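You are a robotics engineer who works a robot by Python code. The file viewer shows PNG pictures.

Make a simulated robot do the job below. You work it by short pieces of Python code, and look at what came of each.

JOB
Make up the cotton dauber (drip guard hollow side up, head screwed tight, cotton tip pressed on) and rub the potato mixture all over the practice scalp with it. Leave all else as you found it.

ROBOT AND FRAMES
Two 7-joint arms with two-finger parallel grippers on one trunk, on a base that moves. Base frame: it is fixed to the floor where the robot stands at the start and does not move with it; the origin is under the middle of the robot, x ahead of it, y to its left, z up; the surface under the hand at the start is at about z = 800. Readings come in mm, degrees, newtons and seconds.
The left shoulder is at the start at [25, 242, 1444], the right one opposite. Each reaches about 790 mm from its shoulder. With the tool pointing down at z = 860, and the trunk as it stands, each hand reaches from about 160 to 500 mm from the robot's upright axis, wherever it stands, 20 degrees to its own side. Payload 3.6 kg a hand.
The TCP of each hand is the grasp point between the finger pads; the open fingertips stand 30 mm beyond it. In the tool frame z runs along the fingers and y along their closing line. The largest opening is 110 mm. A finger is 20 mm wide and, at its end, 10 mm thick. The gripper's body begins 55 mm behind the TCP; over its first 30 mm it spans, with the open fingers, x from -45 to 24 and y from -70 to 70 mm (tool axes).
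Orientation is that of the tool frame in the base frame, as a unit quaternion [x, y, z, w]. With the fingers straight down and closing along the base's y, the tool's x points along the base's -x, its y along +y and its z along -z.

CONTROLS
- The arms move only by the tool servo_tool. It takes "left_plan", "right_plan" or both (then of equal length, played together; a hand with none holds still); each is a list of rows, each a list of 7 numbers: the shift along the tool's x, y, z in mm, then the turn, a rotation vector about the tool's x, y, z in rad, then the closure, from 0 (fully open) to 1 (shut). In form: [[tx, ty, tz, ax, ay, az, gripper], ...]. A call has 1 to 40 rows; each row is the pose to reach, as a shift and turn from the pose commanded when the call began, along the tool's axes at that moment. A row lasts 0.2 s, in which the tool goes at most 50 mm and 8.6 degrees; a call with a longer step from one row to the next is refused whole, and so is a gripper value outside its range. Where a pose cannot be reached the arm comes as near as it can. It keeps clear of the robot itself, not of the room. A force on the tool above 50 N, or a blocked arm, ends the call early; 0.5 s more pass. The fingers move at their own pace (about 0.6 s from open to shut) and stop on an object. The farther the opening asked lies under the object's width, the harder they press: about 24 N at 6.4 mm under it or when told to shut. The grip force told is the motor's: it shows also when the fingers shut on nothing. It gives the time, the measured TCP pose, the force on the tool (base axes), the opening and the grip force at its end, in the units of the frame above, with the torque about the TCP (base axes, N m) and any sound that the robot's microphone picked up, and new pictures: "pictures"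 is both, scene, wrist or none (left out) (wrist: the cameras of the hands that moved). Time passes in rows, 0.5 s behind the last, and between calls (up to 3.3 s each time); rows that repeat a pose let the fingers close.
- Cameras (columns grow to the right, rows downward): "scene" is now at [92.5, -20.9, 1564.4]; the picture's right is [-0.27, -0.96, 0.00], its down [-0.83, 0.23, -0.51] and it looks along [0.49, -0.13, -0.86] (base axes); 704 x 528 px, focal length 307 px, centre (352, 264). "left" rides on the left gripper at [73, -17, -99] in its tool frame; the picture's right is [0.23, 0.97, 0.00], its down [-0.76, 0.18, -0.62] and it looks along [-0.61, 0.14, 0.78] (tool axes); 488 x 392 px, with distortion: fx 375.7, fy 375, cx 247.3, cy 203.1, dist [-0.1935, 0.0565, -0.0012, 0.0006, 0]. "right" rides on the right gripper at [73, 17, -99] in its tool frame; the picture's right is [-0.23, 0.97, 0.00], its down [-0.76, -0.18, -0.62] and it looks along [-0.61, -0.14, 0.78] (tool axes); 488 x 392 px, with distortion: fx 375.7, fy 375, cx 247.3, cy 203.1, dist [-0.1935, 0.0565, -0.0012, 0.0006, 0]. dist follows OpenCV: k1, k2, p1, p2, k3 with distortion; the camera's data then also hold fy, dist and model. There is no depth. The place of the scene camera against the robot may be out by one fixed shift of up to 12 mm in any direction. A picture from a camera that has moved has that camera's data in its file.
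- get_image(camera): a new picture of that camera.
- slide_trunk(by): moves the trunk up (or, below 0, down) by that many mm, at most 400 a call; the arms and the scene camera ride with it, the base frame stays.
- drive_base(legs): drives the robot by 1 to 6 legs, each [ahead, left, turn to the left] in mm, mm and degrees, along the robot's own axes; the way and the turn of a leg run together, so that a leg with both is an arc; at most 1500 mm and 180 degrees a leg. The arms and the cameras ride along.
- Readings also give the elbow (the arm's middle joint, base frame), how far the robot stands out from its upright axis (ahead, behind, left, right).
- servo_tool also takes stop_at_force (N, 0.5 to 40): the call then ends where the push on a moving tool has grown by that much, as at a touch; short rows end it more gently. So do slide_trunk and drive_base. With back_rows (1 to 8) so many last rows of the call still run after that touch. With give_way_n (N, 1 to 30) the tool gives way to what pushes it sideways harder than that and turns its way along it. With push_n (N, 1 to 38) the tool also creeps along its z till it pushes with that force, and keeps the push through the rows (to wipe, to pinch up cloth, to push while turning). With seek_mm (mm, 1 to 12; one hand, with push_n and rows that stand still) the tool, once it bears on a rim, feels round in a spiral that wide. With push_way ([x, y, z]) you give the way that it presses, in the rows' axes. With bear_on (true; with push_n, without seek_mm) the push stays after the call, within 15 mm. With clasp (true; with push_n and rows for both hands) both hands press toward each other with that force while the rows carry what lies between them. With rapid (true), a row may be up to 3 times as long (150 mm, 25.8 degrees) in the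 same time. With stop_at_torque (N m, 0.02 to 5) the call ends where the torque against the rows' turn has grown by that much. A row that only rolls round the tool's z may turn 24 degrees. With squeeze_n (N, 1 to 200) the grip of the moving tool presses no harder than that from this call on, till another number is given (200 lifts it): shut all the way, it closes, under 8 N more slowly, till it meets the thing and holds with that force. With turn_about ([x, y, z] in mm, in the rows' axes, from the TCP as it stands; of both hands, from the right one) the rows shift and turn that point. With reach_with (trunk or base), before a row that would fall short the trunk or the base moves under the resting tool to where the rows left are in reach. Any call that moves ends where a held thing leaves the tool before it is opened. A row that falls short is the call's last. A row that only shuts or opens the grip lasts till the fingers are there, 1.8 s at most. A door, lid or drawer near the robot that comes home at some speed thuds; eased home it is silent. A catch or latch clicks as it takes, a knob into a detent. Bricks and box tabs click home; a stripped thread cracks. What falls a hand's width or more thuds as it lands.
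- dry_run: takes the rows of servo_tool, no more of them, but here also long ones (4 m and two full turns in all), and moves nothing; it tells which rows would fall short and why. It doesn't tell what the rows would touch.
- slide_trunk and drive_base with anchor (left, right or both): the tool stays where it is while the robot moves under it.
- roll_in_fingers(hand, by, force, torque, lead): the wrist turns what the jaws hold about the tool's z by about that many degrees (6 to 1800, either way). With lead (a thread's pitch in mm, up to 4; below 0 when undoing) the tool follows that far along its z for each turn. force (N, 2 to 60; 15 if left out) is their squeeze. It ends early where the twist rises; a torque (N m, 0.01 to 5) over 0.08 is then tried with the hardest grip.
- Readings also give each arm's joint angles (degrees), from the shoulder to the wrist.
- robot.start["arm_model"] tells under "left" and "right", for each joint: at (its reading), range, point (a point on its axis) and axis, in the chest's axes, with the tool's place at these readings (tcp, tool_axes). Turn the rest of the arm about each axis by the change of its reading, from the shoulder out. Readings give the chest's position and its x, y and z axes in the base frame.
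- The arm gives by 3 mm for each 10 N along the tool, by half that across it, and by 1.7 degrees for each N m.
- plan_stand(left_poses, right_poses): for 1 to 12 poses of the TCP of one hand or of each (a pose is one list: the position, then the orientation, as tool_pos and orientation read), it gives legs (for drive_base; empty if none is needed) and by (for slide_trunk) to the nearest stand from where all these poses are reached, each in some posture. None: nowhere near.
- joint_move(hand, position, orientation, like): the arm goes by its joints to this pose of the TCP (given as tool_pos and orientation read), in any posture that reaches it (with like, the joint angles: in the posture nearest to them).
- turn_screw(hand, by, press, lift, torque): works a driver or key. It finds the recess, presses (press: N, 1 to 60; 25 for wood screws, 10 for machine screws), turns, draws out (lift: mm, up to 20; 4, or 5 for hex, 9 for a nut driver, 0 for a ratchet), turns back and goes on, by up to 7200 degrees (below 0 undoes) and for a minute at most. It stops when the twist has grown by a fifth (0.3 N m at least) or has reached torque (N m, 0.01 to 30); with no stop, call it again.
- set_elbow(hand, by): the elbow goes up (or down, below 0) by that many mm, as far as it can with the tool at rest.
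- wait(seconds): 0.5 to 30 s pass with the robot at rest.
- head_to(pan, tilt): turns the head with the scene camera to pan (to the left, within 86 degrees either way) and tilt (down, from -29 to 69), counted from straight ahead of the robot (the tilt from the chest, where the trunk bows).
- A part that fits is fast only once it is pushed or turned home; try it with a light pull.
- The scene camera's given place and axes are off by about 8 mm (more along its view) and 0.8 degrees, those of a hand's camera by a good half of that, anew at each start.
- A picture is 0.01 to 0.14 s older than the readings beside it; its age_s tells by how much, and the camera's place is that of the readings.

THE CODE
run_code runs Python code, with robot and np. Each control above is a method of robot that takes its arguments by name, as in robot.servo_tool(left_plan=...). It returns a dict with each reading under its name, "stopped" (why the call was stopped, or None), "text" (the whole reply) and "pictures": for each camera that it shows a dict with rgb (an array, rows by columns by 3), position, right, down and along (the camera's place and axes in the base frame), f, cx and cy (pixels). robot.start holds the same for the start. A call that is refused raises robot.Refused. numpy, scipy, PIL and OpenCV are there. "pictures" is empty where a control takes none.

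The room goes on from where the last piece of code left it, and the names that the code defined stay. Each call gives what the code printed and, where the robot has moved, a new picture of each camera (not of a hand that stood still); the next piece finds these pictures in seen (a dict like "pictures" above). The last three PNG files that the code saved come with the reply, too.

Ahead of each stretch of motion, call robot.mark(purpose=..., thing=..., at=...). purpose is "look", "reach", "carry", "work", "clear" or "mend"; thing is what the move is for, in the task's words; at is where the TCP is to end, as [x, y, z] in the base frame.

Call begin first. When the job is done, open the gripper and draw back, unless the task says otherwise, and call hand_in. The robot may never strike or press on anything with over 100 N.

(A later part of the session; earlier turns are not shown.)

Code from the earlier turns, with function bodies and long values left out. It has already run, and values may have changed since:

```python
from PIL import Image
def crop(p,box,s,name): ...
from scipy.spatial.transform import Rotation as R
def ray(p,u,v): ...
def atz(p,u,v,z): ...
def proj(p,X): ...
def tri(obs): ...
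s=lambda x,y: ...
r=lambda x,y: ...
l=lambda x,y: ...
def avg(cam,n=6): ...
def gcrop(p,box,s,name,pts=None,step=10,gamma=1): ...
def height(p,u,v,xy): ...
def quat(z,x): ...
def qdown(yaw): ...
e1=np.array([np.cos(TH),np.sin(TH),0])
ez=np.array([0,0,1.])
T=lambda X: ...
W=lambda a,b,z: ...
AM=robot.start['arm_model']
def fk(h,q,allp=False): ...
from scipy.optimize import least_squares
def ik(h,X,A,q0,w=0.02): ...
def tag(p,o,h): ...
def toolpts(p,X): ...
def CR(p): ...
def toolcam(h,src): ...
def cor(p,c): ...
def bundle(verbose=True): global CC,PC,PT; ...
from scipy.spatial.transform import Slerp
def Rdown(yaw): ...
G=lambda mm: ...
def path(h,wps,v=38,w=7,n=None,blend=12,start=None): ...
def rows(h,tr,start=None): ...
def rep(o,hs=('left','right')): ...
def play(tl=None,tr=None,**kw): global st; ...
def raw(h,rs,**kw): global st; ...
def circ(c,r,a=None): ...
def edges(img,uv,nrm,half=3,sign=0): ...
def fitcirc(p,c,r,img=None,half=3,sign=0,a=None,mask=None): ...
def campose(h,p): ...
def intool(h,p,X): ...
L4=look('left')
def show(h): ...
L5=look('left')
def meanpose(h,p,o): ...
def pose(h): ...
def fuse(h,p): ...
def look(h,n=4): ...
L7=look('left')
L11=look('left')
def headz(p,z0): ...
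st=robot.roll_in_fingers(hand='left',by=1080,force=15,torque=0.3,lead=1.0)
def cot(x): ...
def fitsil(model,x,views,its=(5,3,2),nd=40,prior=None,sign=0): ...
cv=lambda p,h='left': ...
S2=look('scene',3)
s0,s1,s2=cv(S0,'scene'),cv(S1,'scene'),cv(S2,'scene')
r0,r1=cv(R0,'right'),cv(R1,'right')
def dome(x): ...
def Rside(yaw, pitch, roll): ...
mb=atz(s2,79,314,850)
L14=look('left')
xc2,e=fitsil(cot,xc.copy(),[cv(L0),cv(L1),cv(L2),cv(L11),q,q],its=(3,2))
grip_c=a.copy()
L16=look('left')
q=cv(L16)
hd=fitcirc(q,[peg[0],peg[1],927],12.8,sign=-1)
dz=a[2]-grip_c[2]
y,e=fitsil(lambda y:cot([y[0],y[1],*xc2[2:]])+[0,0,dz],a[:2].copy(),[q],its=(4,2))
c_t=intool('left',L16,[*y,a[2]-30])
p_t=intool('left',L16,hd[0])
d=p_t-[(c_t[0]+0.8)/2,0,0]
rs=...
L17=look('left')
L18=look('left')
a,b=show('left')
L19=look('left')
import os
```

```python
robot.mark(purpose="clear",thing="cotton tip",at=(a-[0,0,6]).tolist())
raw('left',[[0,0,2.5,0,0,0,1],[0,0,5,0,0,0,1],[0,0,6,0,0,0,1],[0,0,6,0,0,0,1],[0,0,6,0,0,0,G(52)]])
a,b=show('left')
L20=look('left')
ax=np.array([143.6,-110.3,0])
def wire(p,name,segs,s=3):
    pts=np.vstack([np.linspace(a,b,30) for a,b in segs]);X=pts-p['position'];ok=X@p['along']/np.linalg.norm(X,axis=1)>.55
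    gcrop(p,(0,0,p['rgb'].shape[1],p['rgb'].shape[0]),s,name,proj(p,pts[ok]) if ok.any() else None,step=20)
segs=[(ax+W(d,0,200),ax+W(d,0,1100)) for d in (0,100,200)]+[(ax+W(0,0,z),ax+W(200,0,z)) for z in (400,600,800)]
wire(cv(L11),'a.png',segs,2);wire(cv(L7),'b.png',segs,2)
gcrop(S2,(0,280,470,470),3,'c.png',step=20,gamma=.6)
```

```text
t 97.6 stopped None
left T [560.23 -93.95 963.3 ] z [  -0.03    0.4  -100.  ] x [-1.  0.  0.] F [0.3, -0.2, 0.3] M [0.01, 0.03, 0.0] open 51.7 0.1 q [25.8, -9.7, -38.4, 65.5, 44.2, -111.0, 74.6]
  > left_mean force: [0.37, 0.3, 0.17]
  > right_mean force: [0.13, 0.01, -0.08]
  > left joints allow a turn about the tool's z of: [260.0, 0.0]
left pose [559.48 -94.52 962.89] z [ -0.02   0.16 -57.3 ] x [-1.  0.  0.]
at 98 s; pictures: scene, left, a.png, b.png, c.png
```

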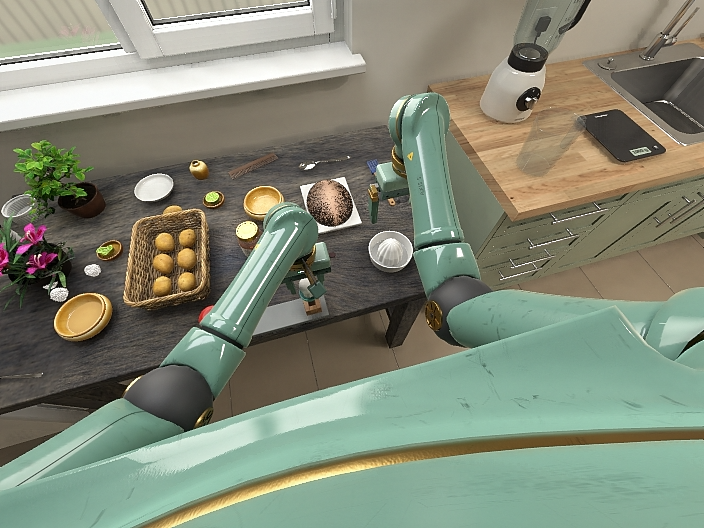

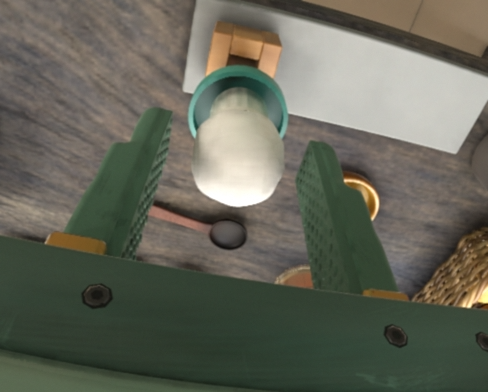

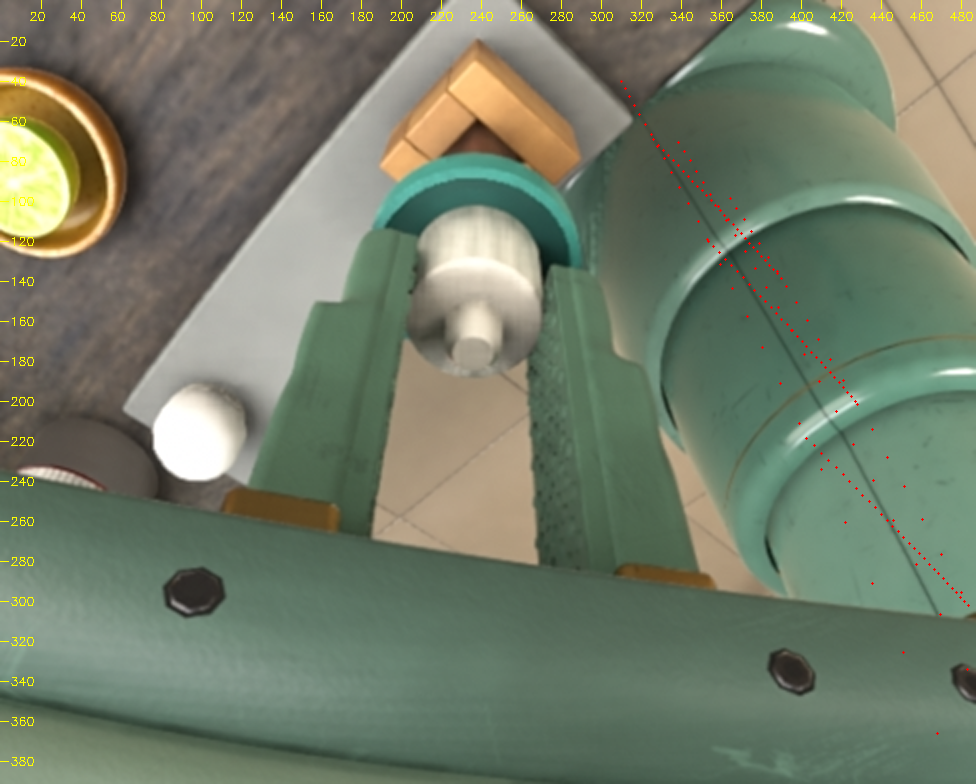

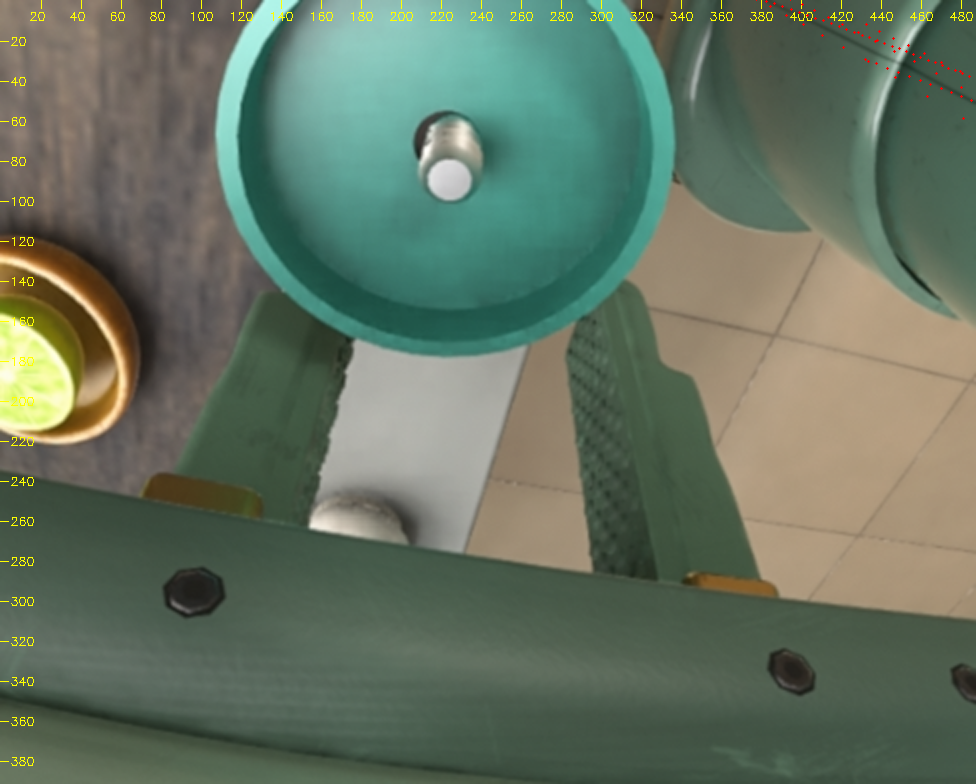

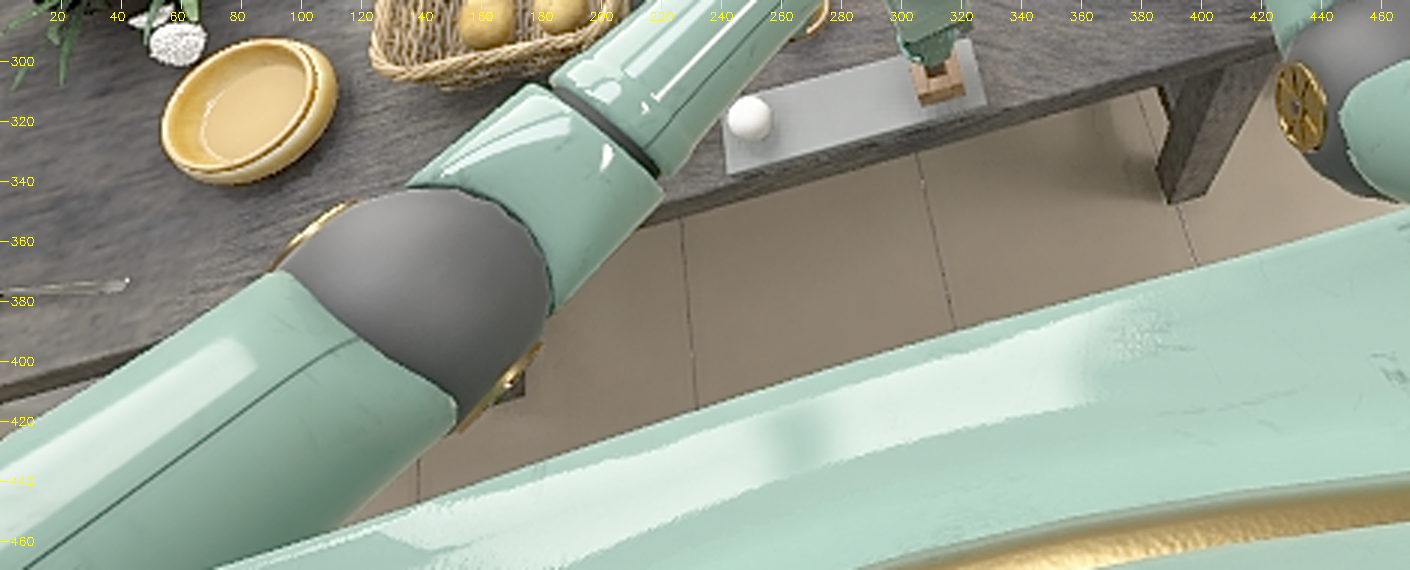

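```python
X,e=tri([(cv(L11),363,124),(cv(L7),450,31)]);print('ring',T(X-ax),e)
print('foot',T(atz(s2,389,347.5,0)),T(atz(s2,402,344.5,0)),T(tri([(s2,389,347.5),(r0,172,4)])[0]))
for z in (100,200,300):print(z,[T(atz(cv(L7),*u,z)-ax) for u in ((338,60),(345,92),(390,115))],[T(atz(cv(L11),*u,z)-ax) for u in ((330,45),(370,5),(440,30))])
print('table edge',[T(atz(s2,*u,800)) for u in((340,312),(400,294),(10,404),(225,347))])
print('ring sides',[T(atz(cv(L11),*u,X[2])-ax) for u in((330,180),(430,100),(340,215),(484,125))])
print('upper ring',[[T(atz(cv(L11),*u,z)-ax) for u in((418,219),(384,280))] for z in (750,800,850)])
gcrop(L4,(330,0,488,60),6,'a.png',gamma=.7);gcrop(L14,(0,0,130,70),6,'b.png',gamma=.7);gcrop(L5,(330,0,488,60),6,'c.png',gamma=.7)
```

```text
ring [177.08  -3.95 590.63] [1.9, 1.9]
foot [ 583.97 -400.      0.  ] [ 580.14 -468.63    0.  ] [ 570.39 -388.04   61.09]
100 [array([123.42, 175.07, 100.  ]), array([ 77.34, 247.14, 100.  ]), array([-63.4 , 274.93, 100.  ])] [array([126.01, -20.06, 100.  ]), array([ 131.98, -154.37,  100.  ]), array([ -41.78, -251.52,  100.  ])]
200 [array([155.4 , 151.64, 200.  ]), array([114.55, 215.52, 200.  ]), array([-10.2 , 240.15, 200.  ])] [array([160.24, -24.39, 200.  ]), array([ 165.58, -144.52,  200.  ]), array([  10.18, -231.41,  200.  ])]
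300 [array([187.37, 128.21, 300.  ]), array([151.76, 183.9 , 300.  ]), array([ 43.01, 205.37, 300.  ])] [array([194.48, -28.72, 300.  ]), array([ 199.19, -134.66,  300.  ]), array([  62.13, -211.29,  300.  ])]
table edge [array([ 530.73, -158.34,  800.  ]), array([ 535.8, -326.9,  800. ]), array([523.55, 613.85, 800.  ]), array([520.59, 137.44, 800.  ])]
ring sides [array([139.95,  87.55, 590.63]), array([141.98, -92.3 , 590.63]), array([ 73.76, 120.18, 590.63]), array([  49.24, -133.08,  590.63])]
upper ring [[array([135.55,   0.6 , 750.  ]), array([ 75.98,  84.89, 750.  ])], [array([188.54,  -9.79, 800.  ]), array([139.01,  60.31, 800.  ])], [array([241.53, -20.18, 850.  ]), array([202.03,  35.72, 850.  ])]]
at 98 s; pictures: a.png, b.png, c.png
```

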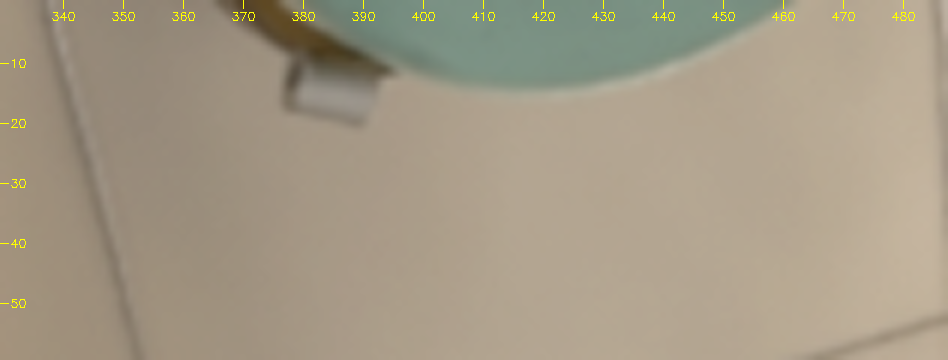

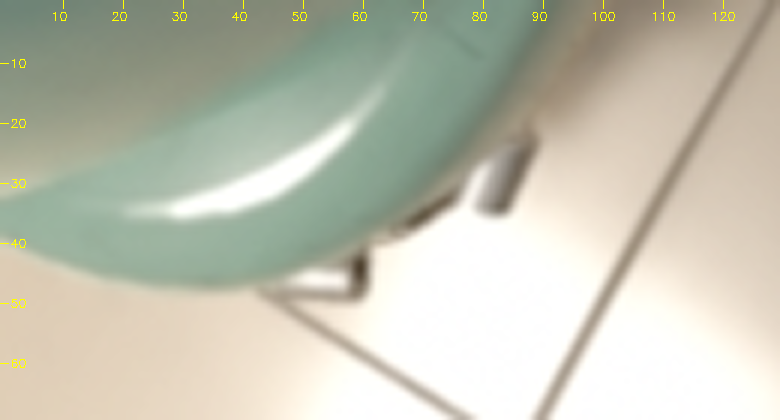

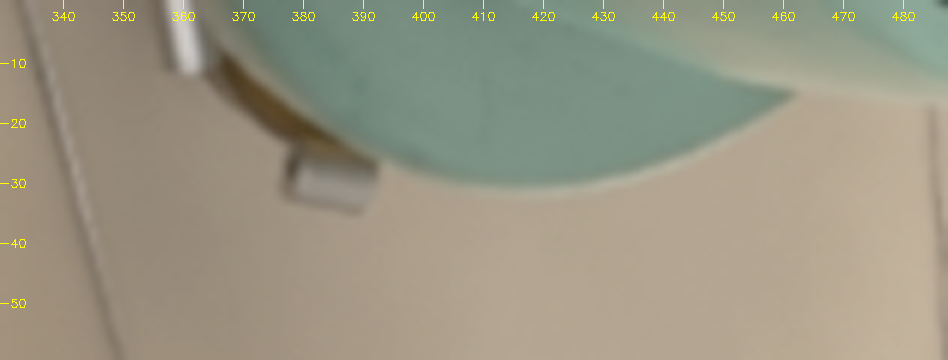

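```python
def base_now():
    x,y,h=st['robot x, y, heading'];return np.array([x,y,0.]),R.from_euler('z',h,degrees=True)
B1=(W(240,-275,0),R.from_euler('z',-23,degrees=True));DZ=-280
def back(p,r): # a pose at the coming stand, as the pose now that rides there
    b0,r0_=base_now();M=r0_*B1[1].inv();return M.apply(p-B1[0])+b0-[0,0,DZ],M*r
A_=20
Rg=Rside(0,-A_,180)
hpnt=W(559.2,-94,878.5);gtcp=hpnt-Rg.apply([0,0,14])
pre=W(480,-94,860)
pl,rl=back(pre,Rg);print(T(pl-ax))
a,b=pose('left')
b0,rb0=base_now()
mid=Slerp([0,1],R.concatenate([b,rl]))
tl=path('left',[(a+[0,0,45],b,G(52)),(a+W(-45,40,90),mid(.2),G(50)),(pl,rl,G(44))],v=40,w=7.3,blend=12)
pr=b0+rb0.apply([230,-310,1020])
tr_=path('right',[(pr,pose('right')[1],0)],n=len(tl))
print(len(tl));print(robot.dry_run(left_plan=rows('left',tl),right_plan=rows('right',tr_))['text'])
def chest(B=None,dz=0):
    if B is None:return np.array(st['chest position']),np.array(st['chest axes']).T
    return B[0]+B[1].apply([6,0,1444+dz]),(B[1]*R.from_euler('y',.8,degrees=True)).as_matrix()
def track(h,tr,q,ch,pr_=1):
    out=[]
    for i,(p,r,g) in enumerate(tr):
        q,e=ik(h,ch[1].T@(p-ch[0]),ch[1].T@r.as_matrix(),q,w=.05);pts=fk(h,q,True)[2]@ch[1].T+ch[0];out.append((q,e,pts))
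        if pr_ and (i%pr_==0 or i==len(tr)-1):print(i,q.round(),round(e,1),'elbow',T(pts[3]).round(),'wrist',T(pts[5]).round())
    return out
o1=track('left',tl,np.array(st['left_joint angles']),chest(),4)
print('counter',T(atz(s2,514,220,900)),T(atz(s2,430,86,900)))
```

```text
[ 184.56  237.27 1140.  ]
18
left hand would fall short: row 8, 9, 10, 11, 12, 13, 14, 15, 16, 17, 18 (row 8: the arm would meet the robot's body; short by 7.0 mm and 2.0 degrees; another posture of the arm reaches the last pose; with reach_with the robot looks for a place from which the rows are in reach)
0 [  25.  -10.  -37.   69.   45. -116.   76.] 0.0 elbow [ 330.   81. 1177.] wrist [ 560.  -95. 1169.]
4 [  10.    0.  -45.  108.   32. -125.   87.] 0.0 elbow [ 253.  135. 1139.] wrist [ 442.  -65. 1228.]
8 [   2.   23.  -64.  127.   -1. -112.  101.] 0.0 elbow [ 203.  248. 1146.] wrist [ 313.  -14. 1201.]
12 [  -3.   38.  -78.  127.  -40. -112.  125.] 0.0 elbow [ 169.  322. 1180.] wrist [ 219.   39. 1144.]
16 [ -12.   45.  -77.  116.  -63. -127.  152.] 0.0 elbow [ 136.  353. 1207.] wrist [ 172.   95. 1081.]
17 [ -13.   45.  -75.  115.  -64. -129.  155.] 0.0 elbow [ 132.  355. 1209.] wrist [ 170.  102. 1075.]
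counter [ 616.83 -669.13  900.  ] [1258.61 -700.43  900.  ]
at 98 s; pictures: scene
```

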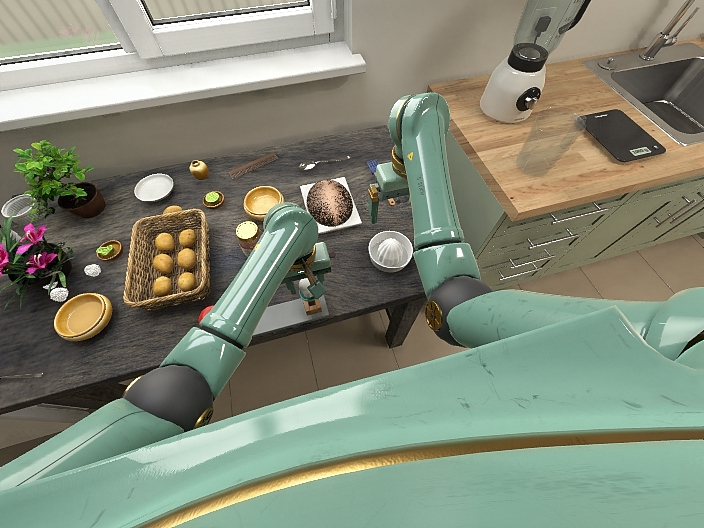

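```python
for B1e in ((235,-290),(225,-300)):
    B1=(W(*B1e,0),R.from_euler('z',-23,degrees=True))
    pl,rl=back(pre,Rg);print(T(pl-ax))
    mid=Slerp([0,1],R.concatenate([b,rl]))
    tl=path('left',[(a+[0,0,45],b,G(52)),(a+W(0,70,85),mid(.17),G(50)),(a+W(-35,230,135),mid(.6),G(46)),(pl,rl,G(44))],v=40,w=7.3,blend=14)
    tr_=path('right',[(pr,pose('right')[1],0)],n=len(tl))
    ext=path('left',[(*back(gtcp,Rg),G(44)),(*back(gtcp+[0,0,60],Rg),G(44))],start=(pl,rl))
    print(len(tl));print(robot.dry_run(left_plan=rows('left',tl),right_plan=rows('right',tr_))['text']);print(robot.dry_run(left_plan=rows('left',tl+ext))['text'])
    o1=track('left',tl+ext,np.array(st['left_joint angles']),chest(),4)
```

```text
[ 185.48  253.06 1140.  ]
18
every row is in reach
every row is in reach
0 [  25.  -10.  -37.   69.   45. -116.   76.] 0.0 elbow [ 330.   81. 1177.] wrist [ 560.  -95. 1169.]
4 [  14.    4.  -39.  105.   36. -120.   81.] 0.0 elbow [ 276.  159. 1145.] wrist [ 485.  -23. 1227.]
8 [  5.  30. -48. 124.   6. -96.  89.] 0.0 elbow [ 221.  290. 1164.] wrist [ 390.   59. 1201.]
12 [-10.  45. -55. 127. -41. -89. 117.] 0.0 elbow [ 155.  356. 1206.] wrist [ 286.  106. 1145.]
16 [ -25.   45.  -59.  117.  -74. -112.  150.] 0.0 elbow [  93.  354. 1220.] wrist [ 180.  116. 1081.]
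20 [ -19.   49.  -56.  122.  -71. -107.  146.] 0.0 elbow [ 122.  371. 1227.] wrist [ 234.  134. 1103.]
22 [ -19.   53.  -56.  132.  -69. -107.  139.] 0.0 elbow [ 127.  387. 1242.] wrist [ 235.  135. 1149.]
[ 192.53  265.32 1140.  ]
18
every row is in reach
every row is in reach
0 [  25.  -10.  -37.   69.   45. -116.   76.] 0.0 elbow [ 330.   81. 1177.] wrist [ 560.  -95. 1169.]
4 [  14.    4.  -39.  105.   36. -120.   81.] 0.0 elbow [ 276.  159. 1145.] wrist [ 485.  -23. 1227.]
8 [  5.  30. -48. 124.   6. -96.  89.] 0.0 elbow [ 221.  290. 1164.] wrist [ 390.   59. 1201.]
12 [-10.  45. -55. 127. -40. -89. 117.] 0.0 elbow [ 156.  359. 1208.] wrist [ 288.  109. 1145.]
16 [ -25.   46.  -58.  117.  -73. -111.  151.] 0.0 elbow [  95.  361. 1226.] wrist [ 186.  127. 1081.]
20 [ -19.   50.  -54.  121.  -69. -106.  147.] 0.0 elbow [ 125.  378. 1233.] wrist [ 241.  147. 1103.]
22 [ -19.   55.  -54.  131.  -67. -106.  140.] 0.0 elbow [ 130.  394. 1250.] wrist [ 242.  147. 1149.]
at 98 s; pictures: scene
```

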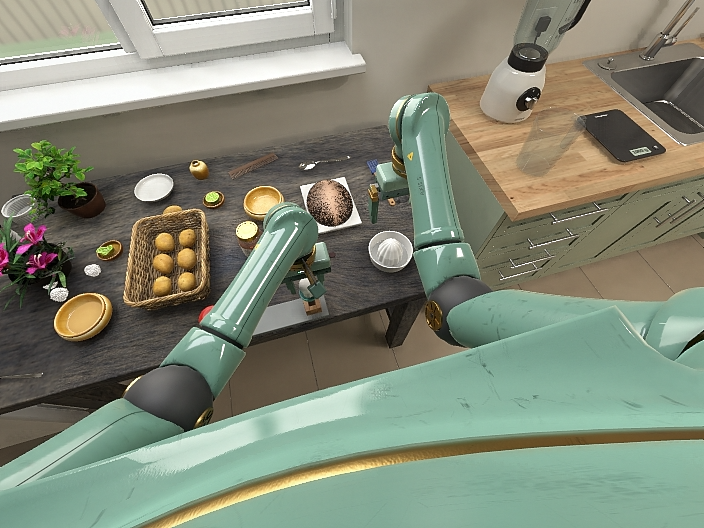

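```python
B1=(W(235,-290,0),R.from_euler('z',-23,degrees=True));ch1=chest(B1,DZ)
ax_t=Rg.inv().apply(ez);ball_t=np.array([0,0,14])+66*ax_t;RB=16.5
def atball(c,r,g=1):return (np.array(c)-r.apply(ball_t),r,g)
DM=np.array([886,-218.2,815,89.5,70.5,50.5])
def surf(th,ph,D=None): # th from the top, ph round from +e1
    D=DM if D is None else D
    u=np.array([np.sin(th)*np.cos(ph),np.sin(th)*np.sin(ph),np.cos(th)]);n=u/D[3:];n/=np.linalg.norm(n)
    return W(*(D[:3]+D[3:]*u)),W(*n)
YAW=-20
def Rrub(n):
    f=R.from_euler('z',YAW,degrees=True).apply(e1);l_=np.cross(ez,f)
    nf,nl=n@f,n@l_
    return R.from_rotvec(-f*np.radians(16*nl)+l_*np.radians(11*nf+5*nf*nf))*Rside(YAW,A_+2,0)
Rb=Rside(35,A_+6,0)
t1=path('left',[(gtcp+[0,0,60],Rg,1),(W(540,40,1010),Rside(10,0,250),1),(W(590,260,1030),Rside(25,20,340),1),atball([mb[0],mb[1],900],Rb),atball([mb[0],mb[1],825],Rb)],start=(gtcp,Rg))
q0=ik('left',ch1[1].T@(gtcp-ch1[0]),ch1[1].T@Rg.as_matrix(),np.array([-19,49,-56,122,-71,-107,146.]))[0]
o1=track('left',t1,q0,ch1,3)
top=surf(0,0)[0]
t2=path('left',[atball([mb[0],mb[1],940],Rb),atball(W(760,100,960),Rside(10,22,0)),atball(top+[0,0,60],Rrub(ez))],start=t1[-1][:2])
o2=track('left',t2,o1[-1][0],ch1,4)
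t3=[atball(p+RB*n,Rrub(n)) for p,n in [surf(np.radians(76),np.radians(x)) for x in range(0,361,30)]]
o3=track('left',t3,o2[-1][0],ch1,1)
print('basket',[T(tri([(s0,*u),(s2,*v)])[0]) for u,v in (((268,156),(206,210)),((212,162),(136,219)))])
```

```text
0 [ -19.   49.  -56.  122.  -71. -107.  146.] 0.0 elbow [321. 164. 948.] wrist [368. -94. 824.]
3 [ -22.   59.  -54.  137.  -64. -109.  129.] 0.0 elbow [336. 198. 991.] wrist [363. -73. 892.]
6 [ -28.   70.  -51.  144.  -53. -116.  116.] 5.6 elbow [ 352.  225. 1044.] wrist [358. -40. 926.]
9 [ -35.   80.  -46.  144.  -43. -126.  112.] 30.8 elbow [ 373.  237. 1091.] wrist [359.  -5. 932.]
12 [ -40.   92.  -47.  144.  -23. -146.  117.] 49.7 elbow [ 411.  237. 1143.] wrist [359.  32. 945.]
15 [ -33.  112.  -63.  144.   -8. -150.  124.] 46.0 elbow [ 460.  209. 1235.] wrist [368.  95. 986.]
18 [ -37.  129.  -67.  144.   -2. -142.  122.] 31.3 elbow [ 503.  156. 1296.] wrist [ 381.  133. 1034.]
21 [ -46.  143.  -69.  144.    5. -134.  116.] 9.6 elbow [ 547.   94. 1315.] wrist [ 399.  147. 1073.]
24 [ -43.  147.  -72.  140.   -1. -115.   92.] 0.1 elbow [ 544.   77. 1335.] wrist [ 419.  170. 1091.]
27 [-51. 146. -70. 124.  -4. -99.  82.] 0.0 elbow [ 562.   79. 1307.] wrist [ 458.  233. 1085.]
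30 [-66. 140. -67.  98.  -8. -80.  83.] 0.0 elbow [ 579.   99. 1240.] wrist [ 514.  319. 1064.]
33 [-66. 124. -51.  79. -16. -62.  61.] 0.0 elbow [ 538.  160. 1209.] wrist [537. 355. 995.]
34 [-66. 121. -47.  77. -17. -60.  56.] 0.0 elbow [ 528.  170. 1202.] wrist [537. 355. 980.]
0 [-63. 123. -50.  79. -18. -60.  58.] 0.0 elbow [ 531.  165. 1213.] wrist [537. 355. 995.]
4 [-48. 139. -67.  96. -22. -65.  66.] 0.0 elbow [ 547.  110. 1298.] wrist [ 541.  317. 1096.]
8 [-33. 147. -55. 119. -14. -67.  39.] 0.0 elbow [ 517.   81. 1362.] wrist [ 555.  196. 1099.]
12 [-25. 147. -35. 133.   1. -68.  12.] 0.0 elbow [ 497.   81. 1381.] wrist [ 574.   77. 1102.]
16 [-37. 147.  -8. 128.  12. -67.  -2.] 0.0 elbow [ 541.   58. 1353.] wrist [ 625.  -23. 1088.]
20 [-54. 147.  20. 113.  15. -57. -23.] 0.0 elbow [ 590.   33. 1296.] wrist [ 688. -122. 1073.]
22 [-61. 147.  30. 105.  15. -52. -32.] 0.0 elbow [ 604.   25. 1269.] wrist [ 710. -154. 1068.]
0 [-66. 147.  29.  83.  17. -14. -50.] 87.8 elbow [ 612.   23. 1247.] wrist [ 801. -107. 1070.]
1 [-66. 147.  20.  83. -23. -20.   2.] 57.7 elbow [ 611.   27. 1244.] wrist [ 796.  -70. 1043.]
2 [-66. 147.  12.  89. -28. -38.  19.] 31.5 elbow [ 611.   30. 1242.] wrist [ 764.  -42. 1008.]
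3 [-66. 147.   7.  99. -21. -57.  21.] 14.9 elbow [ 610.   33. 1241.] wrist [713. -34. 979.]
4 [-66. 147.   7. 111. -11. -72.  14.] 9.9 elbow [ 610.   33. 1241.] wrist [659. -51. 968.]
5 [-66. 147.  12. 120.   0. -79.   0.] 18.5 elbow [ 611.   30. 1242.] wrist [618. -89. 978.]
6 [-66. 147.  22. 124.  10. -78. -19.] 41.4 elbow [ 612.   26. 1245.] wrist [ 604. -132. 1002.]
7 [-66. 147.  30. 122.  17. -69. -37.] 68.4 elbow [ 612.   22. 1247.] wrist [ 621. -164. 1026.]
8 [-66. 147.  35. 114.  20. -57. -49.] 88.4 elbow [ 612.   21. 1249.] wrist [ 658. -180. 1046.]
9 [-66. 147.  37. 105.  24. -44. -59.] 102.2 elbow [ 612.   20. 1250.] wrist [ 702. -181. 1062.]
10 [-66. 147.  37.  96.  29. -33. -67.] 109.8 elbow [ 612.   20. 1250.] wrist [ 745. -168. 1074.]
11 [-66. 147.  34.  88.  33. -22. -70.] 106.9 elbow [ 612.   21. 1249.] wrist [ 780. -142. 1079.]
12 [-66. 147.  29.  83.  18. -14. -50.] 87.8 elbow [ 612.   23. 1247.] wrist [ 801. -107. 1070.]
basket [array([940.76, 151.22, 844.49]), array([969.71, 351.77, 827.56])]
at 98 s; pictures: none, as the robot has not moved
```

```python
def ik(h,X,A,q0,w=0.02):
    rg=np.array(AM[h]['range'])
    def f(q):
        x,a=fk(h,q); return np.r_[x-X,200*R.from_matrix(a@A.T).as_rotvec(),w*(q-q0),.03*(q[1]-25),.02*(q[2]+40)]
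    o=least_squares(f,np.clip(q0,rg[:,0]+1,rg[:,1]-1),bounds=(rg[:,0],rg[:,1]))
    return o.x,np.linalg.norm(o.fun[:6])
DZ=-215;B1=(W(240,-290,0),R.from_euler('z',-23,degrees=True));ch1=chest(B1,DZ)
pl,rl=back(pre,Rg);mid=Slerp([0,1],R.concatenate([b,rl]))
tl=path('left',[(a+[0,0,45],b,G(52)),(a+W(0,70,75),mid(.17),G(50)),(a+W(-35,230,100),mid(.6),G(46)),(pl,rl,G(44))],v=40,w=7.3,blend=14)
pr=b0+rb0.apply([230,-310,980])
tr_=path('right',[(pr+W(120,0,60),pose('right')[1],0),(pr,pose('right')[1],0)],n=len(tl),blend=40)
ext=path('left',[(*back(gtcp,Rg),G(44))],start=(pl,rl))
t1=path('left',[(gtcp+[0,0,50],Rg,1),(W(570,60,965),Rside(10,0,250),1),(W(610,270,1005),Rside(25,18,335),1),atball([mb[0],mb[1],900],Rb)],start=(gtcp,Rg))
print(robot.dry_run(left_plan=rows('left',tl),right_plan=rows('right',tr_))['text'])
t2=path('left',[atball([mb[0],mb[1],920],Rb),atball(W(730,100,940),Rside(10,22,0)),atball(top+[0,0,50],Rrub(ez))],start=t1[-1][:2])
bk=lambda t:[(*back(p,r),g) for p,r,g in t]
allr=tl[2::3]+ext[-1:]+bk(t1[1::3]+t2[2::4]+t3[:-1:2])
print(len(allr),robot.dry_run(left_plan=rows('left',allr))['text'])
o1=track('left',t1+t2,q0,ch1,4);o3=track('left',t3,o1[-1][0],ch1,1)
```

```text
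every row is in reach
28 left hand would fall short: row 22, 23, 24, 25, 26, 27, 28 (row 22: joint 1, 5 at its end (1 is at the shoulder); short by 58.0 mm and 134.0 degrees; another posture of the arm reaches the last pose; with reach_with the robot looks for a place from which the rows are in reach)
0 [ -19.   41.  -55.  106.  -74. -107.  156.] 0.0 elbow [309. 137. 989.] wrist [368. -94. 824.]
4 [ -29.   53.  -45.  122.  -69. -101.  130.] 0.0 elbow [ 305.  187. 1041.] wrist [368. -52. 891.]
8 [ -44.   62.  -31.  130.  -58. -100.  106.] 0.0 elbow [ 306.  221. 1098.] wrist [373.  -7. 932.]
12 [ -64.   68.   -8.  135.  -45. -100.   84.] 0.0 elbow [ 307.  240. 1152.] wrist [384.  31. 967.]
16 [ -46.  107.  -43.  136.   -5. -131.  104.] 0.0 elbow [ 469.  214. 1261.] wrist [ 400.   94. 1007.]
20 [ -38.  118.  -56.  132.   -4. -117.   85.] 0.0 elbow [ 490.  189. 1319.] wrist [ 421.  147. 1040.]
24 [ -33.  124.  -62.  125.   -5. -100.   60.] 0.0 elbow [ 490.  177. 1348.] wrist [ 447.  195. 1062.]
28 [-35. 117. -59.  93. -21. -62.  42.] 0.0 elbow [ 481.  194. 1319.] wrist [ 514.  317. 1058.]
32 [-24. 115. -61.  88. -27. -49.  28.] 0.0 elbow [ 460.  205. 1323.] wrist [ 537.  333. 1075.]
36 [ -8. 118. -60. 114. -16. -60.   2.] 0.0 elbow [ 433.  206. 1348.] wrist [ 538.  212. 1079.]
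40 [  4. 108. -53. 130.  -3. -69. -26.] 0.0 elbow [ 418.  227. 1305.] wrist [ 544.   93. 1082.]
44 [ 14.  81. -42. 128.   9. -68. -66.] 0.0 elbow [ 442.  222. 1166.] wrist [ 595.   -6. 1074.]
48 [ 28.  53. -43. 113.  15. -62. -98.] 0.0 elbow [ 498.  135. 1057.] wrist [ 666. -100. 1064.]
51 [  36.   40.  -46.  100.   17.  -55. -112.] 0.0 elbow [ 532.   72. 1034.] wrist [ 710. -154. 1058.]
0 [  55.   23.  -51.   47.   47.  -33. -151.] 0.3 elbow [ 595.  -32. 1070.] wrist [ 852. -154. 1014.]
1 [  46.   33.  -47.   58.   51.  -24. -152.] 0.0 elbow [ 568.   30. 1052.] wrist [827. -87. 994.]
2 [  31.   39.  -34.   73.   42.  -20. -148.] 0.1 elbow [ 516.   74. 1020.] wrist [775. -47. 973.]
3 [  14.   37.  -20.   88.   31.  -21. -146.] 0.1 elbow [456.  89. 988.] wrist [715. -36. 961.]
4 [   2.   31.  -11.  100.   20.  -25. -145.] 0.0 elbow [401.  79. 959.] wrist [658. -54. 956.]
5 [  -4.   22.  -10.  109.    8.  -32. -146.] 0.0 elbow [362.  44. 937.] wrist [614. -98. 956.]
6 [  -3.   13.  -15.  110.   -7.  -38. -147.] 0.0 elbow [350.  -6. 922.] wrist [ 592. -161.  956.]
7 [   3.    6.  -21.  103.  -17.  -43. -146.] 0.0 elbow [373. -51. 919.] wrist [ 604. -221.  958.]
8 [  14.    3.  -24.   92.  -16.  -49. -145.] 0.0 elbow [422. -82. 931.] wrist [ 646. -261.  968.]
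9 [  26.    3.  -25.   79.   -8.  -51. -145.] 0.0 elbow [ 480. -100.  958.] wrist [ 708. -276.  983.]
10 [  38.    5.  -26.   64.    5.  -49. -147.] 0.0 elbow [ 534. -103.  997.] wrist [ 774. -264. 1001.]
11 [  48.    9.  -26.   49.   21.  -45. -155.] 0.1 elbow [ 572.  -94. 1036.] wrist [ 831. -222. 1016.]
12 [  49.   15.  -26.   46.   40.  -40. -165.] 0.1 elbow [ 580.  -59. 1045.] wrist [ 852. -154. 1014.]
at 98 s; pictures: scene
```

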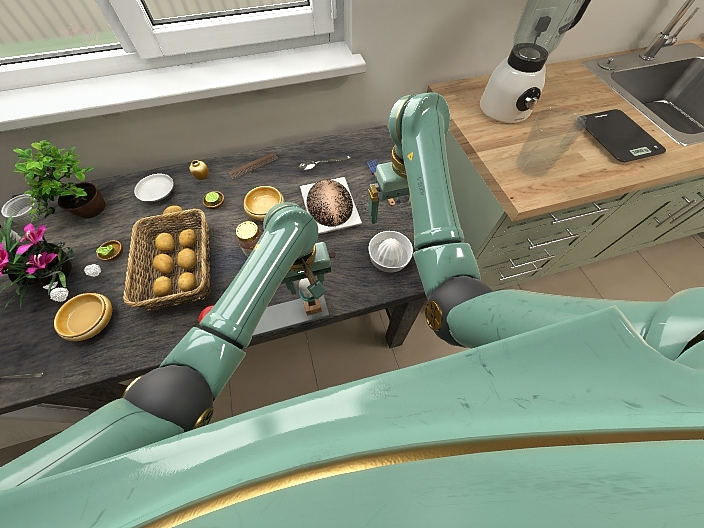

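```python
for nm,wps in dict(
 A=[(gtcp+[0,0,50],Rg,1),(W(640,-60,1010),Rside(5,-8,205),1),(W(690,120,1020),Rside(18,8,280),1),(W(670,330,1010),Rside(30,22,350),1)],
 B=[(gtcp+[0,0,50],Rg,1),(W(600,-70,985),Rside(5,-15,230),1),(W(680,60,1010),Rside(15,0,310),1),(W(680,300,1010),Rside(30,18,360),1)]).items():
    t1=path('left',wps+[atball([mb[0],mb[1],900],Rb)],start=(gtcp,Rg))
    allr=tl[2::3]+ext[-1:]+bk(t1[1::3]+t2[2::4]+t3[:-1:2])
    print(nm,len(t1),len(allr),robot.dry_run(left_plan=rows('left',allr))['text'])
    o1=track('left',t1+t2,q0,ch1,5)
```

```text
A 32 29 left hand would fall short: row 23, 25, 27, 28, 29 (row 23: joint 2, 3 at its end (1 is at the shoulder); short by 5.0 mm and 9.0 degrees; another posture of the arm reaches the last pose; with reach_with the robot looks for a place from which the rows are in reach)
0 [ -19.   41.  -55.  106.  -74. -107.  156.] 0.0 elbow [309. 137. 988.] wrist [368. -94. 824.]
5 [-20.  55. -38. 136. -49. -93. 106.] 0.0 elbow [ 348.  187. 1041.] wrist [445. -77. 973.]
10 [-38.  70. -13. 140. -29. -91.  79.] 0.0 elbow [ 357.  231. 1124.] wrist [ 472.  -11. 1016.]
15 [-58.  63.  20. 137. -20. -74.  36.] 0.0 elbow [ 305.  236. 1137.] wrist [ 500.   45. 1041.]
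20 [-66.  53.  42. 129.  -9. -52. -14.] 0.0 elbow [ 250.  228. 1141.] wrist [ 510.  127. 1063.]
25 [-66.  49.  53. 116.  11. -40. -70.] 0.0 elbow [ 232.  221. 1139.] wrist [ 515.  213. 1079.]
30 [ -66.   59.   51.   84.   20.  -21. -101.] 0.0 elbow [ 283.  239. 1157.] wrist [ 535.  342. 1058.]
35 [ -60.   52.   53.  102.   27.  -33. -113.] 0.0 elbow [ 256.  226. 1130.] wrist [ 537.  272. 1077.]
40 [ -42.   44.   38.  127.   23.  -52. -115.] 0.0 elbow [ 262.  191. 1058.] wrist [ 542.  122. 1081.]
45 [ -11.   40.    7.  128.   20.  -65. -121.] 0.0 elbow [358. 138. 990.] wrist [ 595.   -6. 1074.]
50 [  18.   30.  -19.  108.   20.  -60. -132.] 0.0 elbow [471.  49. 974.] wrist [ 685. -124. 1061.]
52 [  25.   27.  -25.  100.   20.  -56. -134.] 0.0 elbow [498.  26. 982.] wrist [ 710. -154. 1058.]
B 34 29 left hand would fall short: row 23, 25, 27, 28, 29 (row 23: the arm would meet the robot's body; short by 2.0 mm and 4.0 degrees; another posture of the arm reaches the last pose; with reach_with the robot looks for a place from which the rows are in reach)
0 [ -19.   41.  -55.  106.  -74. -107.  156.] 0.0 elbow [309. 137. 989.] wrist [368. -94. 824.]
5 [-23.  48. -46. 124. -70. -99. 115.] 0.0 elbow [ 312.  166. 1015.] wrist [393. -88. 901.]
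10 [-26.  52. -35. 132. -60. -93.  74.] 0.0 elbow [ 318.  183. 1036.] wrist [425. -70. 947.]
15 [-35.  60. -19. 136. -45. -88.  40.] 0.0 elbow [ 324.  213. 1081.] wrist [456. -25. 982.]
20 [-42.  62.  -1. 135. -31. -84.   3.] 0.0 elbow [ 323.  223. 1101.] wrist [ 493.    8. 1008.]
25 [-66.  53.  40. 127. -14. -53. -45.] 0.0 elbow [ 249.  227. 1140.] wrist [ 508.  133. 1050.]
30 [-66.  54.  52. 101.   8. -32. -90.] 0.0 elbow [ 256.  231. 1148.] wrist [ 529.  276. 1063.]
35 [ -66.   58.   55.   88.   28.  -24. -111.] 0.0 elbow [ 276.  237. 1156.] wrist [ 537.  333. 1076.]
40 [ -50.   46.   46.  119.   25.  -44. -114.] 0.0 elbow [ 251.  206. 1088.] wrist [ 539.  182. 1079.]
45 [ -25.   42.   20.  132.   21.  -62. -118.] 0.0 elbow [ 310.  164. 1014.] wrist [ 563.   41. 1079.]
50 [   7.   34.  -10.  118.   20.  -64. -128.] 0.0 elbow [428.  86. 972.] wrist [ 648.  -77. 1066.]
54 [  25.   27.  -25.  100.   20.  -56. -134.] 0.0 elbow [498.  26. 982.] wrist [ 710. -154. 1058.]
at 98 s; pictures: scene
```

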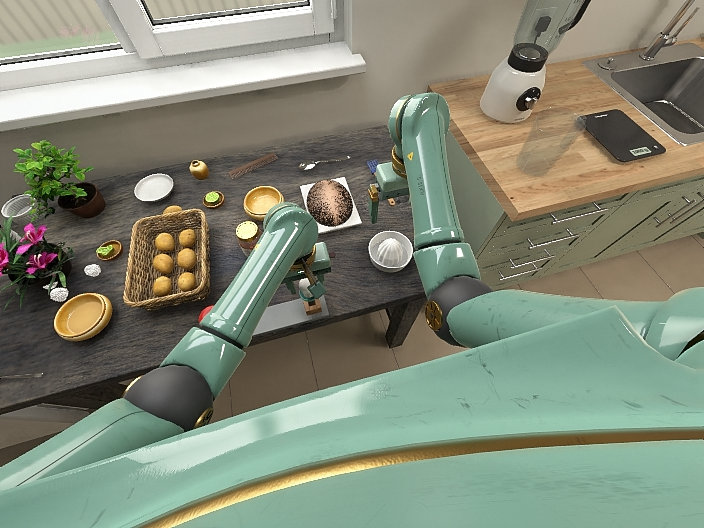

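```python
def trial(s1_,s2_,hd_,dz,yaw,byaw,v=0):
    global B1,DZ,YAW,ch1,tl,tr_,t1,t2,t3,Rb,pl,rl
    DZ=dz;YAW=yaw;B1=(W(s1_,s2_,0),R.from_euler('z',hd_-8,degrees=True));ch1=chest(B1,DZ);Rb=Rside(byaw,A_+6,0)
    pl,rl=back(pre,Rg);mid=Slerp([0,1],R.concatenate([b,rl]))
    tl=path('left',[(a+[0,0,45],b,G(52)),(a+W(0,70,75),mid(.17),G(50)),(a+W(-35,230,100),mid(.6),G(46)),(pl,rl,G(44))],v=40,w=7.3,blend=14)
    t1=path('left',[(gtcp+[0,0,50],Rg,1),(W(620,-70,990),Rside(3,-12,220),1),(W(690,60,1010),Rside(byaw*.4,2,300),1),(W(680,300,1010),Rside(byaw*.9,20,360),1),atball([mb[0],mb[1],900],Rb)],start=(gtcp,Rg))
    t2=path('left',[atball([mb[0],mb[1],920],Rb),atball(W(780,100,940),Rside((yaw+byaw)/2,22,0)),atball(top+[0,0,50],Rrub(ez))],start=t1[-1][:2])
    t3=[atball(p+RB*n,Rrub(n)) for p,n in [surf(np.radians(76),np.radians(x)) for x in range(0,361,30)]]
    h_=tl[2::3]+[(*back(gtcp,Rg),0)]
    allr=h_+bk(t1[1::3]+t2[2::4]+t3)
    print((s1_,s2_,hd_,dz,yaw,byaw),len(h_),len(allr)-13,robot.dry_run(left_plan=rows('left',allr))['text'][:200])
    if v:o1=track('left',t1+t2,q0,ch1,8);track('left',t3,o1[-1][0],ch1,2)
for c in ((255,-290,-20,-230,5,35),(255,-290,-20,-230,5,20),(270,-310,-15,-230,0,20),(250,-290,-18,-270,0,20),(290,-340,-8,-230,0,20)):trial(*c)
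```

```text
(255, -290, -20, -230, 5, 35) 7 23 every row is in reach
(255, -290, -20, -230, 5, 20) 7 23 every row is in reach
(270, -310, -15, -230, 0, 20) 7 23 every row is in reach
(250, -290, -18, -270, 0, 20) 7 23 left hand would fall short: row 11, 12, 13, 14 (row 11: joint 4 at its end (1 is at the shoulder); short by 37.0 mm and 23.0 degrees; another posture of the arm reaches the last pose; with reach_with 
(290, -340, -8, -230, 0, 20) 7 23 left hand would fall short: row 32, 33, 34, 35, 36 (row 32: the arm would meet the robot's body; short by 46.0 mm and 306.0 degrees; another posture of the arm reaches the last pose; with reach_with t
at 98 s; pictures: scene
```

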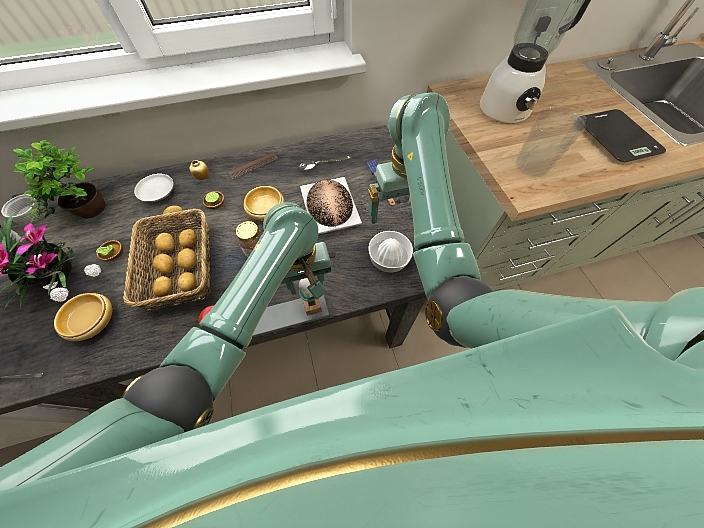

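```python
trial(255,-290,-20,-220,5,25,1)
pr=b0+rb0.apply([250,-280,1000])
tr_=path('right',[(pr,pose('right')[1],0)],n=len(tl))
dr=robot.dry_run(left_plan=rows('left',tl),right_plan=rows('right',tr_))['text'];print(dr)
if dr.startswith('every'):
    robot.mark(purpose="reach",thing="cotton dauber's handle",at=gtcp.tolist())
    play(tl=tl,tr=tr_)
    robot.mark(purpose="look",thing="floor beside the robot",at=pl.tolist())
    st=robot.head_to(pan=-70,tilt=50)
```

```text
(255, -290, -20, -220, 5, 25) 7 23 every row is in reach
0 [ -26.   41.  -52.  108.  -73. -114.  158.] 0.0 elbow [334. 139. 993.] wrist [368. -94. 824.]
8 [ -33.   56.  -33.  136.  -56. -100.   91.] 0.0 elbow [ 369.  193. 1056.] wrist [439. -70. 956.]
16 [-62.  65.   7. 140. -38. -88.  41.] 0.0 elbow [ 363.  230. 1140.] wrist [ 483.    5. 1003.]
24 [-66.  35.  48. 129. -10. -32. -63.] 0.1 elbow [ 224.  186. 1110.] wrist [ 506.  146. 1054.]
32 [ -66.   47.   60.   82.   74.  -13. -172.] 4.8 elbow [ 284.  219. 1134.] wrist [ 524.  362. 1057.]
40 [ -41.   33.   55.  117.   41.  -48. -142.] 0.0 elbow [ 283.  158. 1026.] wrist [ 566.  192. 1079.]
48 [  -4.   25.    8.  128.   10.  -79. -120.] 0.0 elbow [412.  51. 940.] wrist [ 641.  -68. 1072.]
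54 [  21.   16.  -22.  105.   -2.  -84. -107.] 0.0 elbow [511. -43. 950.] wrist [ 700. -235. 1058.]
0 [  43.   14.  -25.   60.    6.  -65. -114.] 0.1 elbow [ 594.  -86. 1014.] wrist [ 843. -235. 1018.]
2 [  19.   29.  -16.   90.    7.  -57. -104.] 0.0 elbow [516.  23. 968.] wrist [ 763. -126.  991.]
4 [ -4.  26. -12. 111. -15. -56. -92.] 0.0 elbow [412.  48. 939.] wrist [ 640. -128.  961.]
6 [ -2.  14. -26. 112. -31. -73. -94.] 0.0 elbow [396. -16. 918.] wrist [ 584. -233.  956.]
8 [ 18.   3. -34.  88. -31. -82. -99.] 0.0 elbow [ 470. -109.  932.] wrist [ 643. -339.  958.]
10 [  38.    3.  -32.   63.  -17.  -75. -104.] 0.0 elbow [ 557. -140.  989.] wrist [ 763. -343.  983.]
12 [  43.   15.  -26.   60.    7.  -66. -113.] 0.0 elbow [ 596.  -84. 1016.] wrist [ 843. -235. 1018.]
every row is in reach
t 101.6 stopped None
left T [ 299.54  171.56 1079.7 ] z [88.11 32.54 34.31] x [ 0.32  0.12 -0.94] F [-0.7, 0.0, -0.6] M [-0.02, 0.0, -0.01] open 45.6 0.1 q [-30.1, 35.8, -56.2, 99.3, -73.1, -125.8, 168.4]
right T [ 406.02 -368.38 1000.5 ] z [  -0.01    0.2  -100.  ] x [-1.  0.  0.] F [0.7, -0.7, -0.2] M [-0.03, 0.02, 0.03] open 110.0 0.0 q [-14.6, -4.2, 10.4, 122.6, 127.8, 135.7, 117.7]
  > left joints allow a turn about the tool's z of: [360.0, 0.0]
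  > right joints allow a turn about the tool's z of: [0.0, -330.0]
at 103 s; pictures: scene, right, left
```

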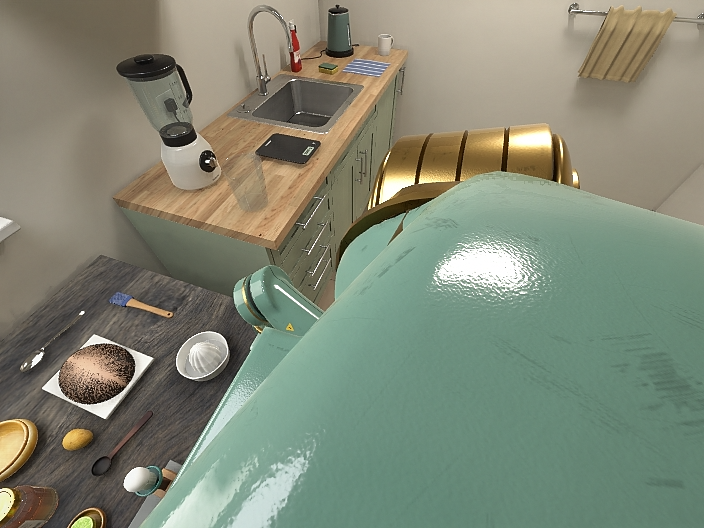

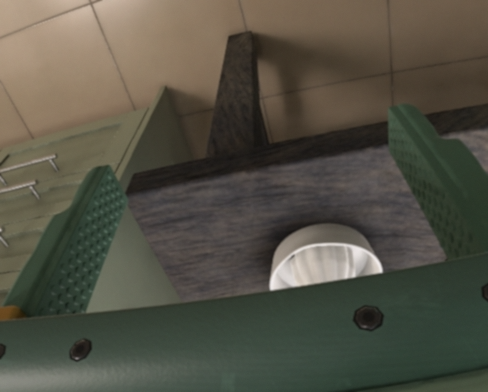

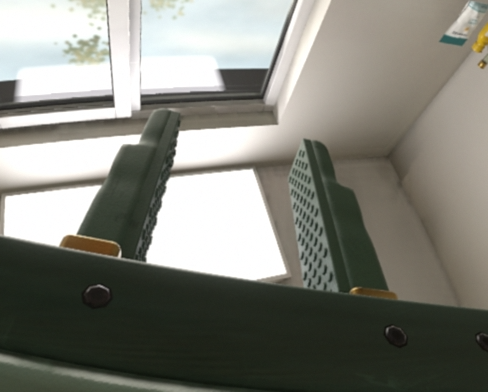

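```python
S3=look('scene',2)
robot.mark(purpose="reach",thing="cotton dauber's handle",at=gtcp.tolist())
st=robot.head_to(pan=45,tilt=48)
st=robot.drive_base(legs=[[132,-181.5,-20.1]]);rep(st);print(st['robot x, y, heading'],st['stands out'],T(base_now()[0]))
```

```text
t 108.3 stopped None
left T [ 477.47  -92.85 1079.5 ] z [93.91  0.79 34.35] x [ 0.34 -0.   -0.94] F [0.1, -0.4, -0.4] M [0.04, -0.02, -0.01] open 45.6 0.1 q [-30.1, 35.5, -56.1, 99.0, -73.0, -125.9, 168.6]
right T [ 392.98 -637.71 1000.7 ] z [   0.    0. -100.] x [-0.94  0.34  0.  ] F [-0.1, -0.7, -0.3] M [-0.03, 0.01, 0.01] open 110.0 0.0 q [-15.4, 1.0, 7.1, 122.4, 132.5, 135.3, 123.8]
[210.4, -324.9, -27.7] [306.0, 308.0, 482.0, 349.0] [ 253.57 -292.46    0.  ]
at 108 s; pictures: scene, right, left
```

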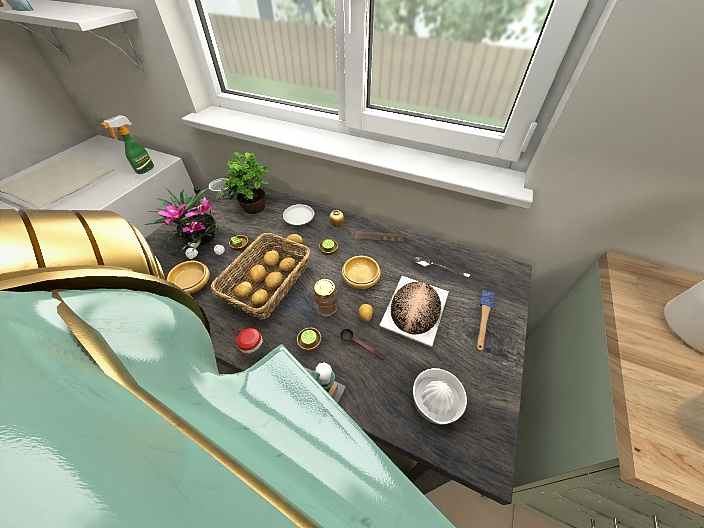

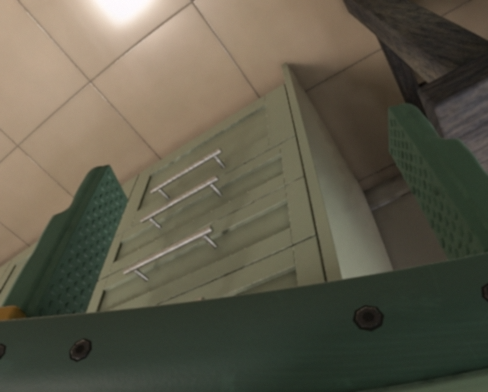

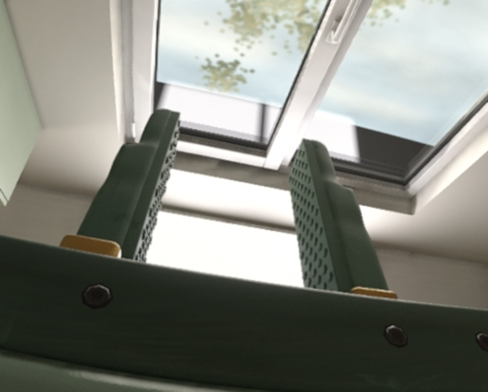

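```python
S4=look('scene',3)
st=robot.slide_trunk(by=-220);rep(st);print(st['chest position'],st['chest axes'],st['stands out'])
L21=look('left');q=cv(L21);S5=look('scene',4)
hx=[W(559.2+i*7.6,-94+j*7.6,z) for i in(-1,1) for j in(-1,1) for z in np.arange(845,900,4)]
gcrop(L21,(120,0,360,260),4,'a.png',proj(q,np.vstack([hx,circ(W(559.2,-94,899.4),22),PT['bNL'],PT['bNR'],PT['tNR']])))
gcrop(S5,(130,170,520,400),4,'b.png',proj(cv(S5,'scene'),[PT[k] for k in('sNL','sNR','sFR')]),step=20)
```

```text
t 111.6 stopped None
left T [479.32 -93.1  861.2 ] z [93.96  0.73 34.23] x [ 0.34  0.   -0.94] F [0.5, 0.7, 0.0] M [0.03, 0.03, 0.03] open 45.6 0.0 q [-40.6, 25.6, -36.9, 98.3, -94.9, -112.2, 171.2]
right T [ 394.05 -638.88  780.6 ] z [   0.    0. -100.] x [-0.94  0.34  0.  ] F [-0.3, -0.9, -0.2] M [0.01, -0.02, 0.01] open 110.0 0.1 q [-16.5, -0.3, 8.3, 128.1, 134.2, 132.8, 124.2]
[249.8, -343.3, 1223.9] [[0.8779, -0.4646, -0.1159], [0.4678, 0.8838, -0.0001], [0.1025, -0.0542, 0.9933]] [307.0, 308.0, 437.0, 350.0]
at 112 s; pictures: scene, right, left, a.png, b.png
```

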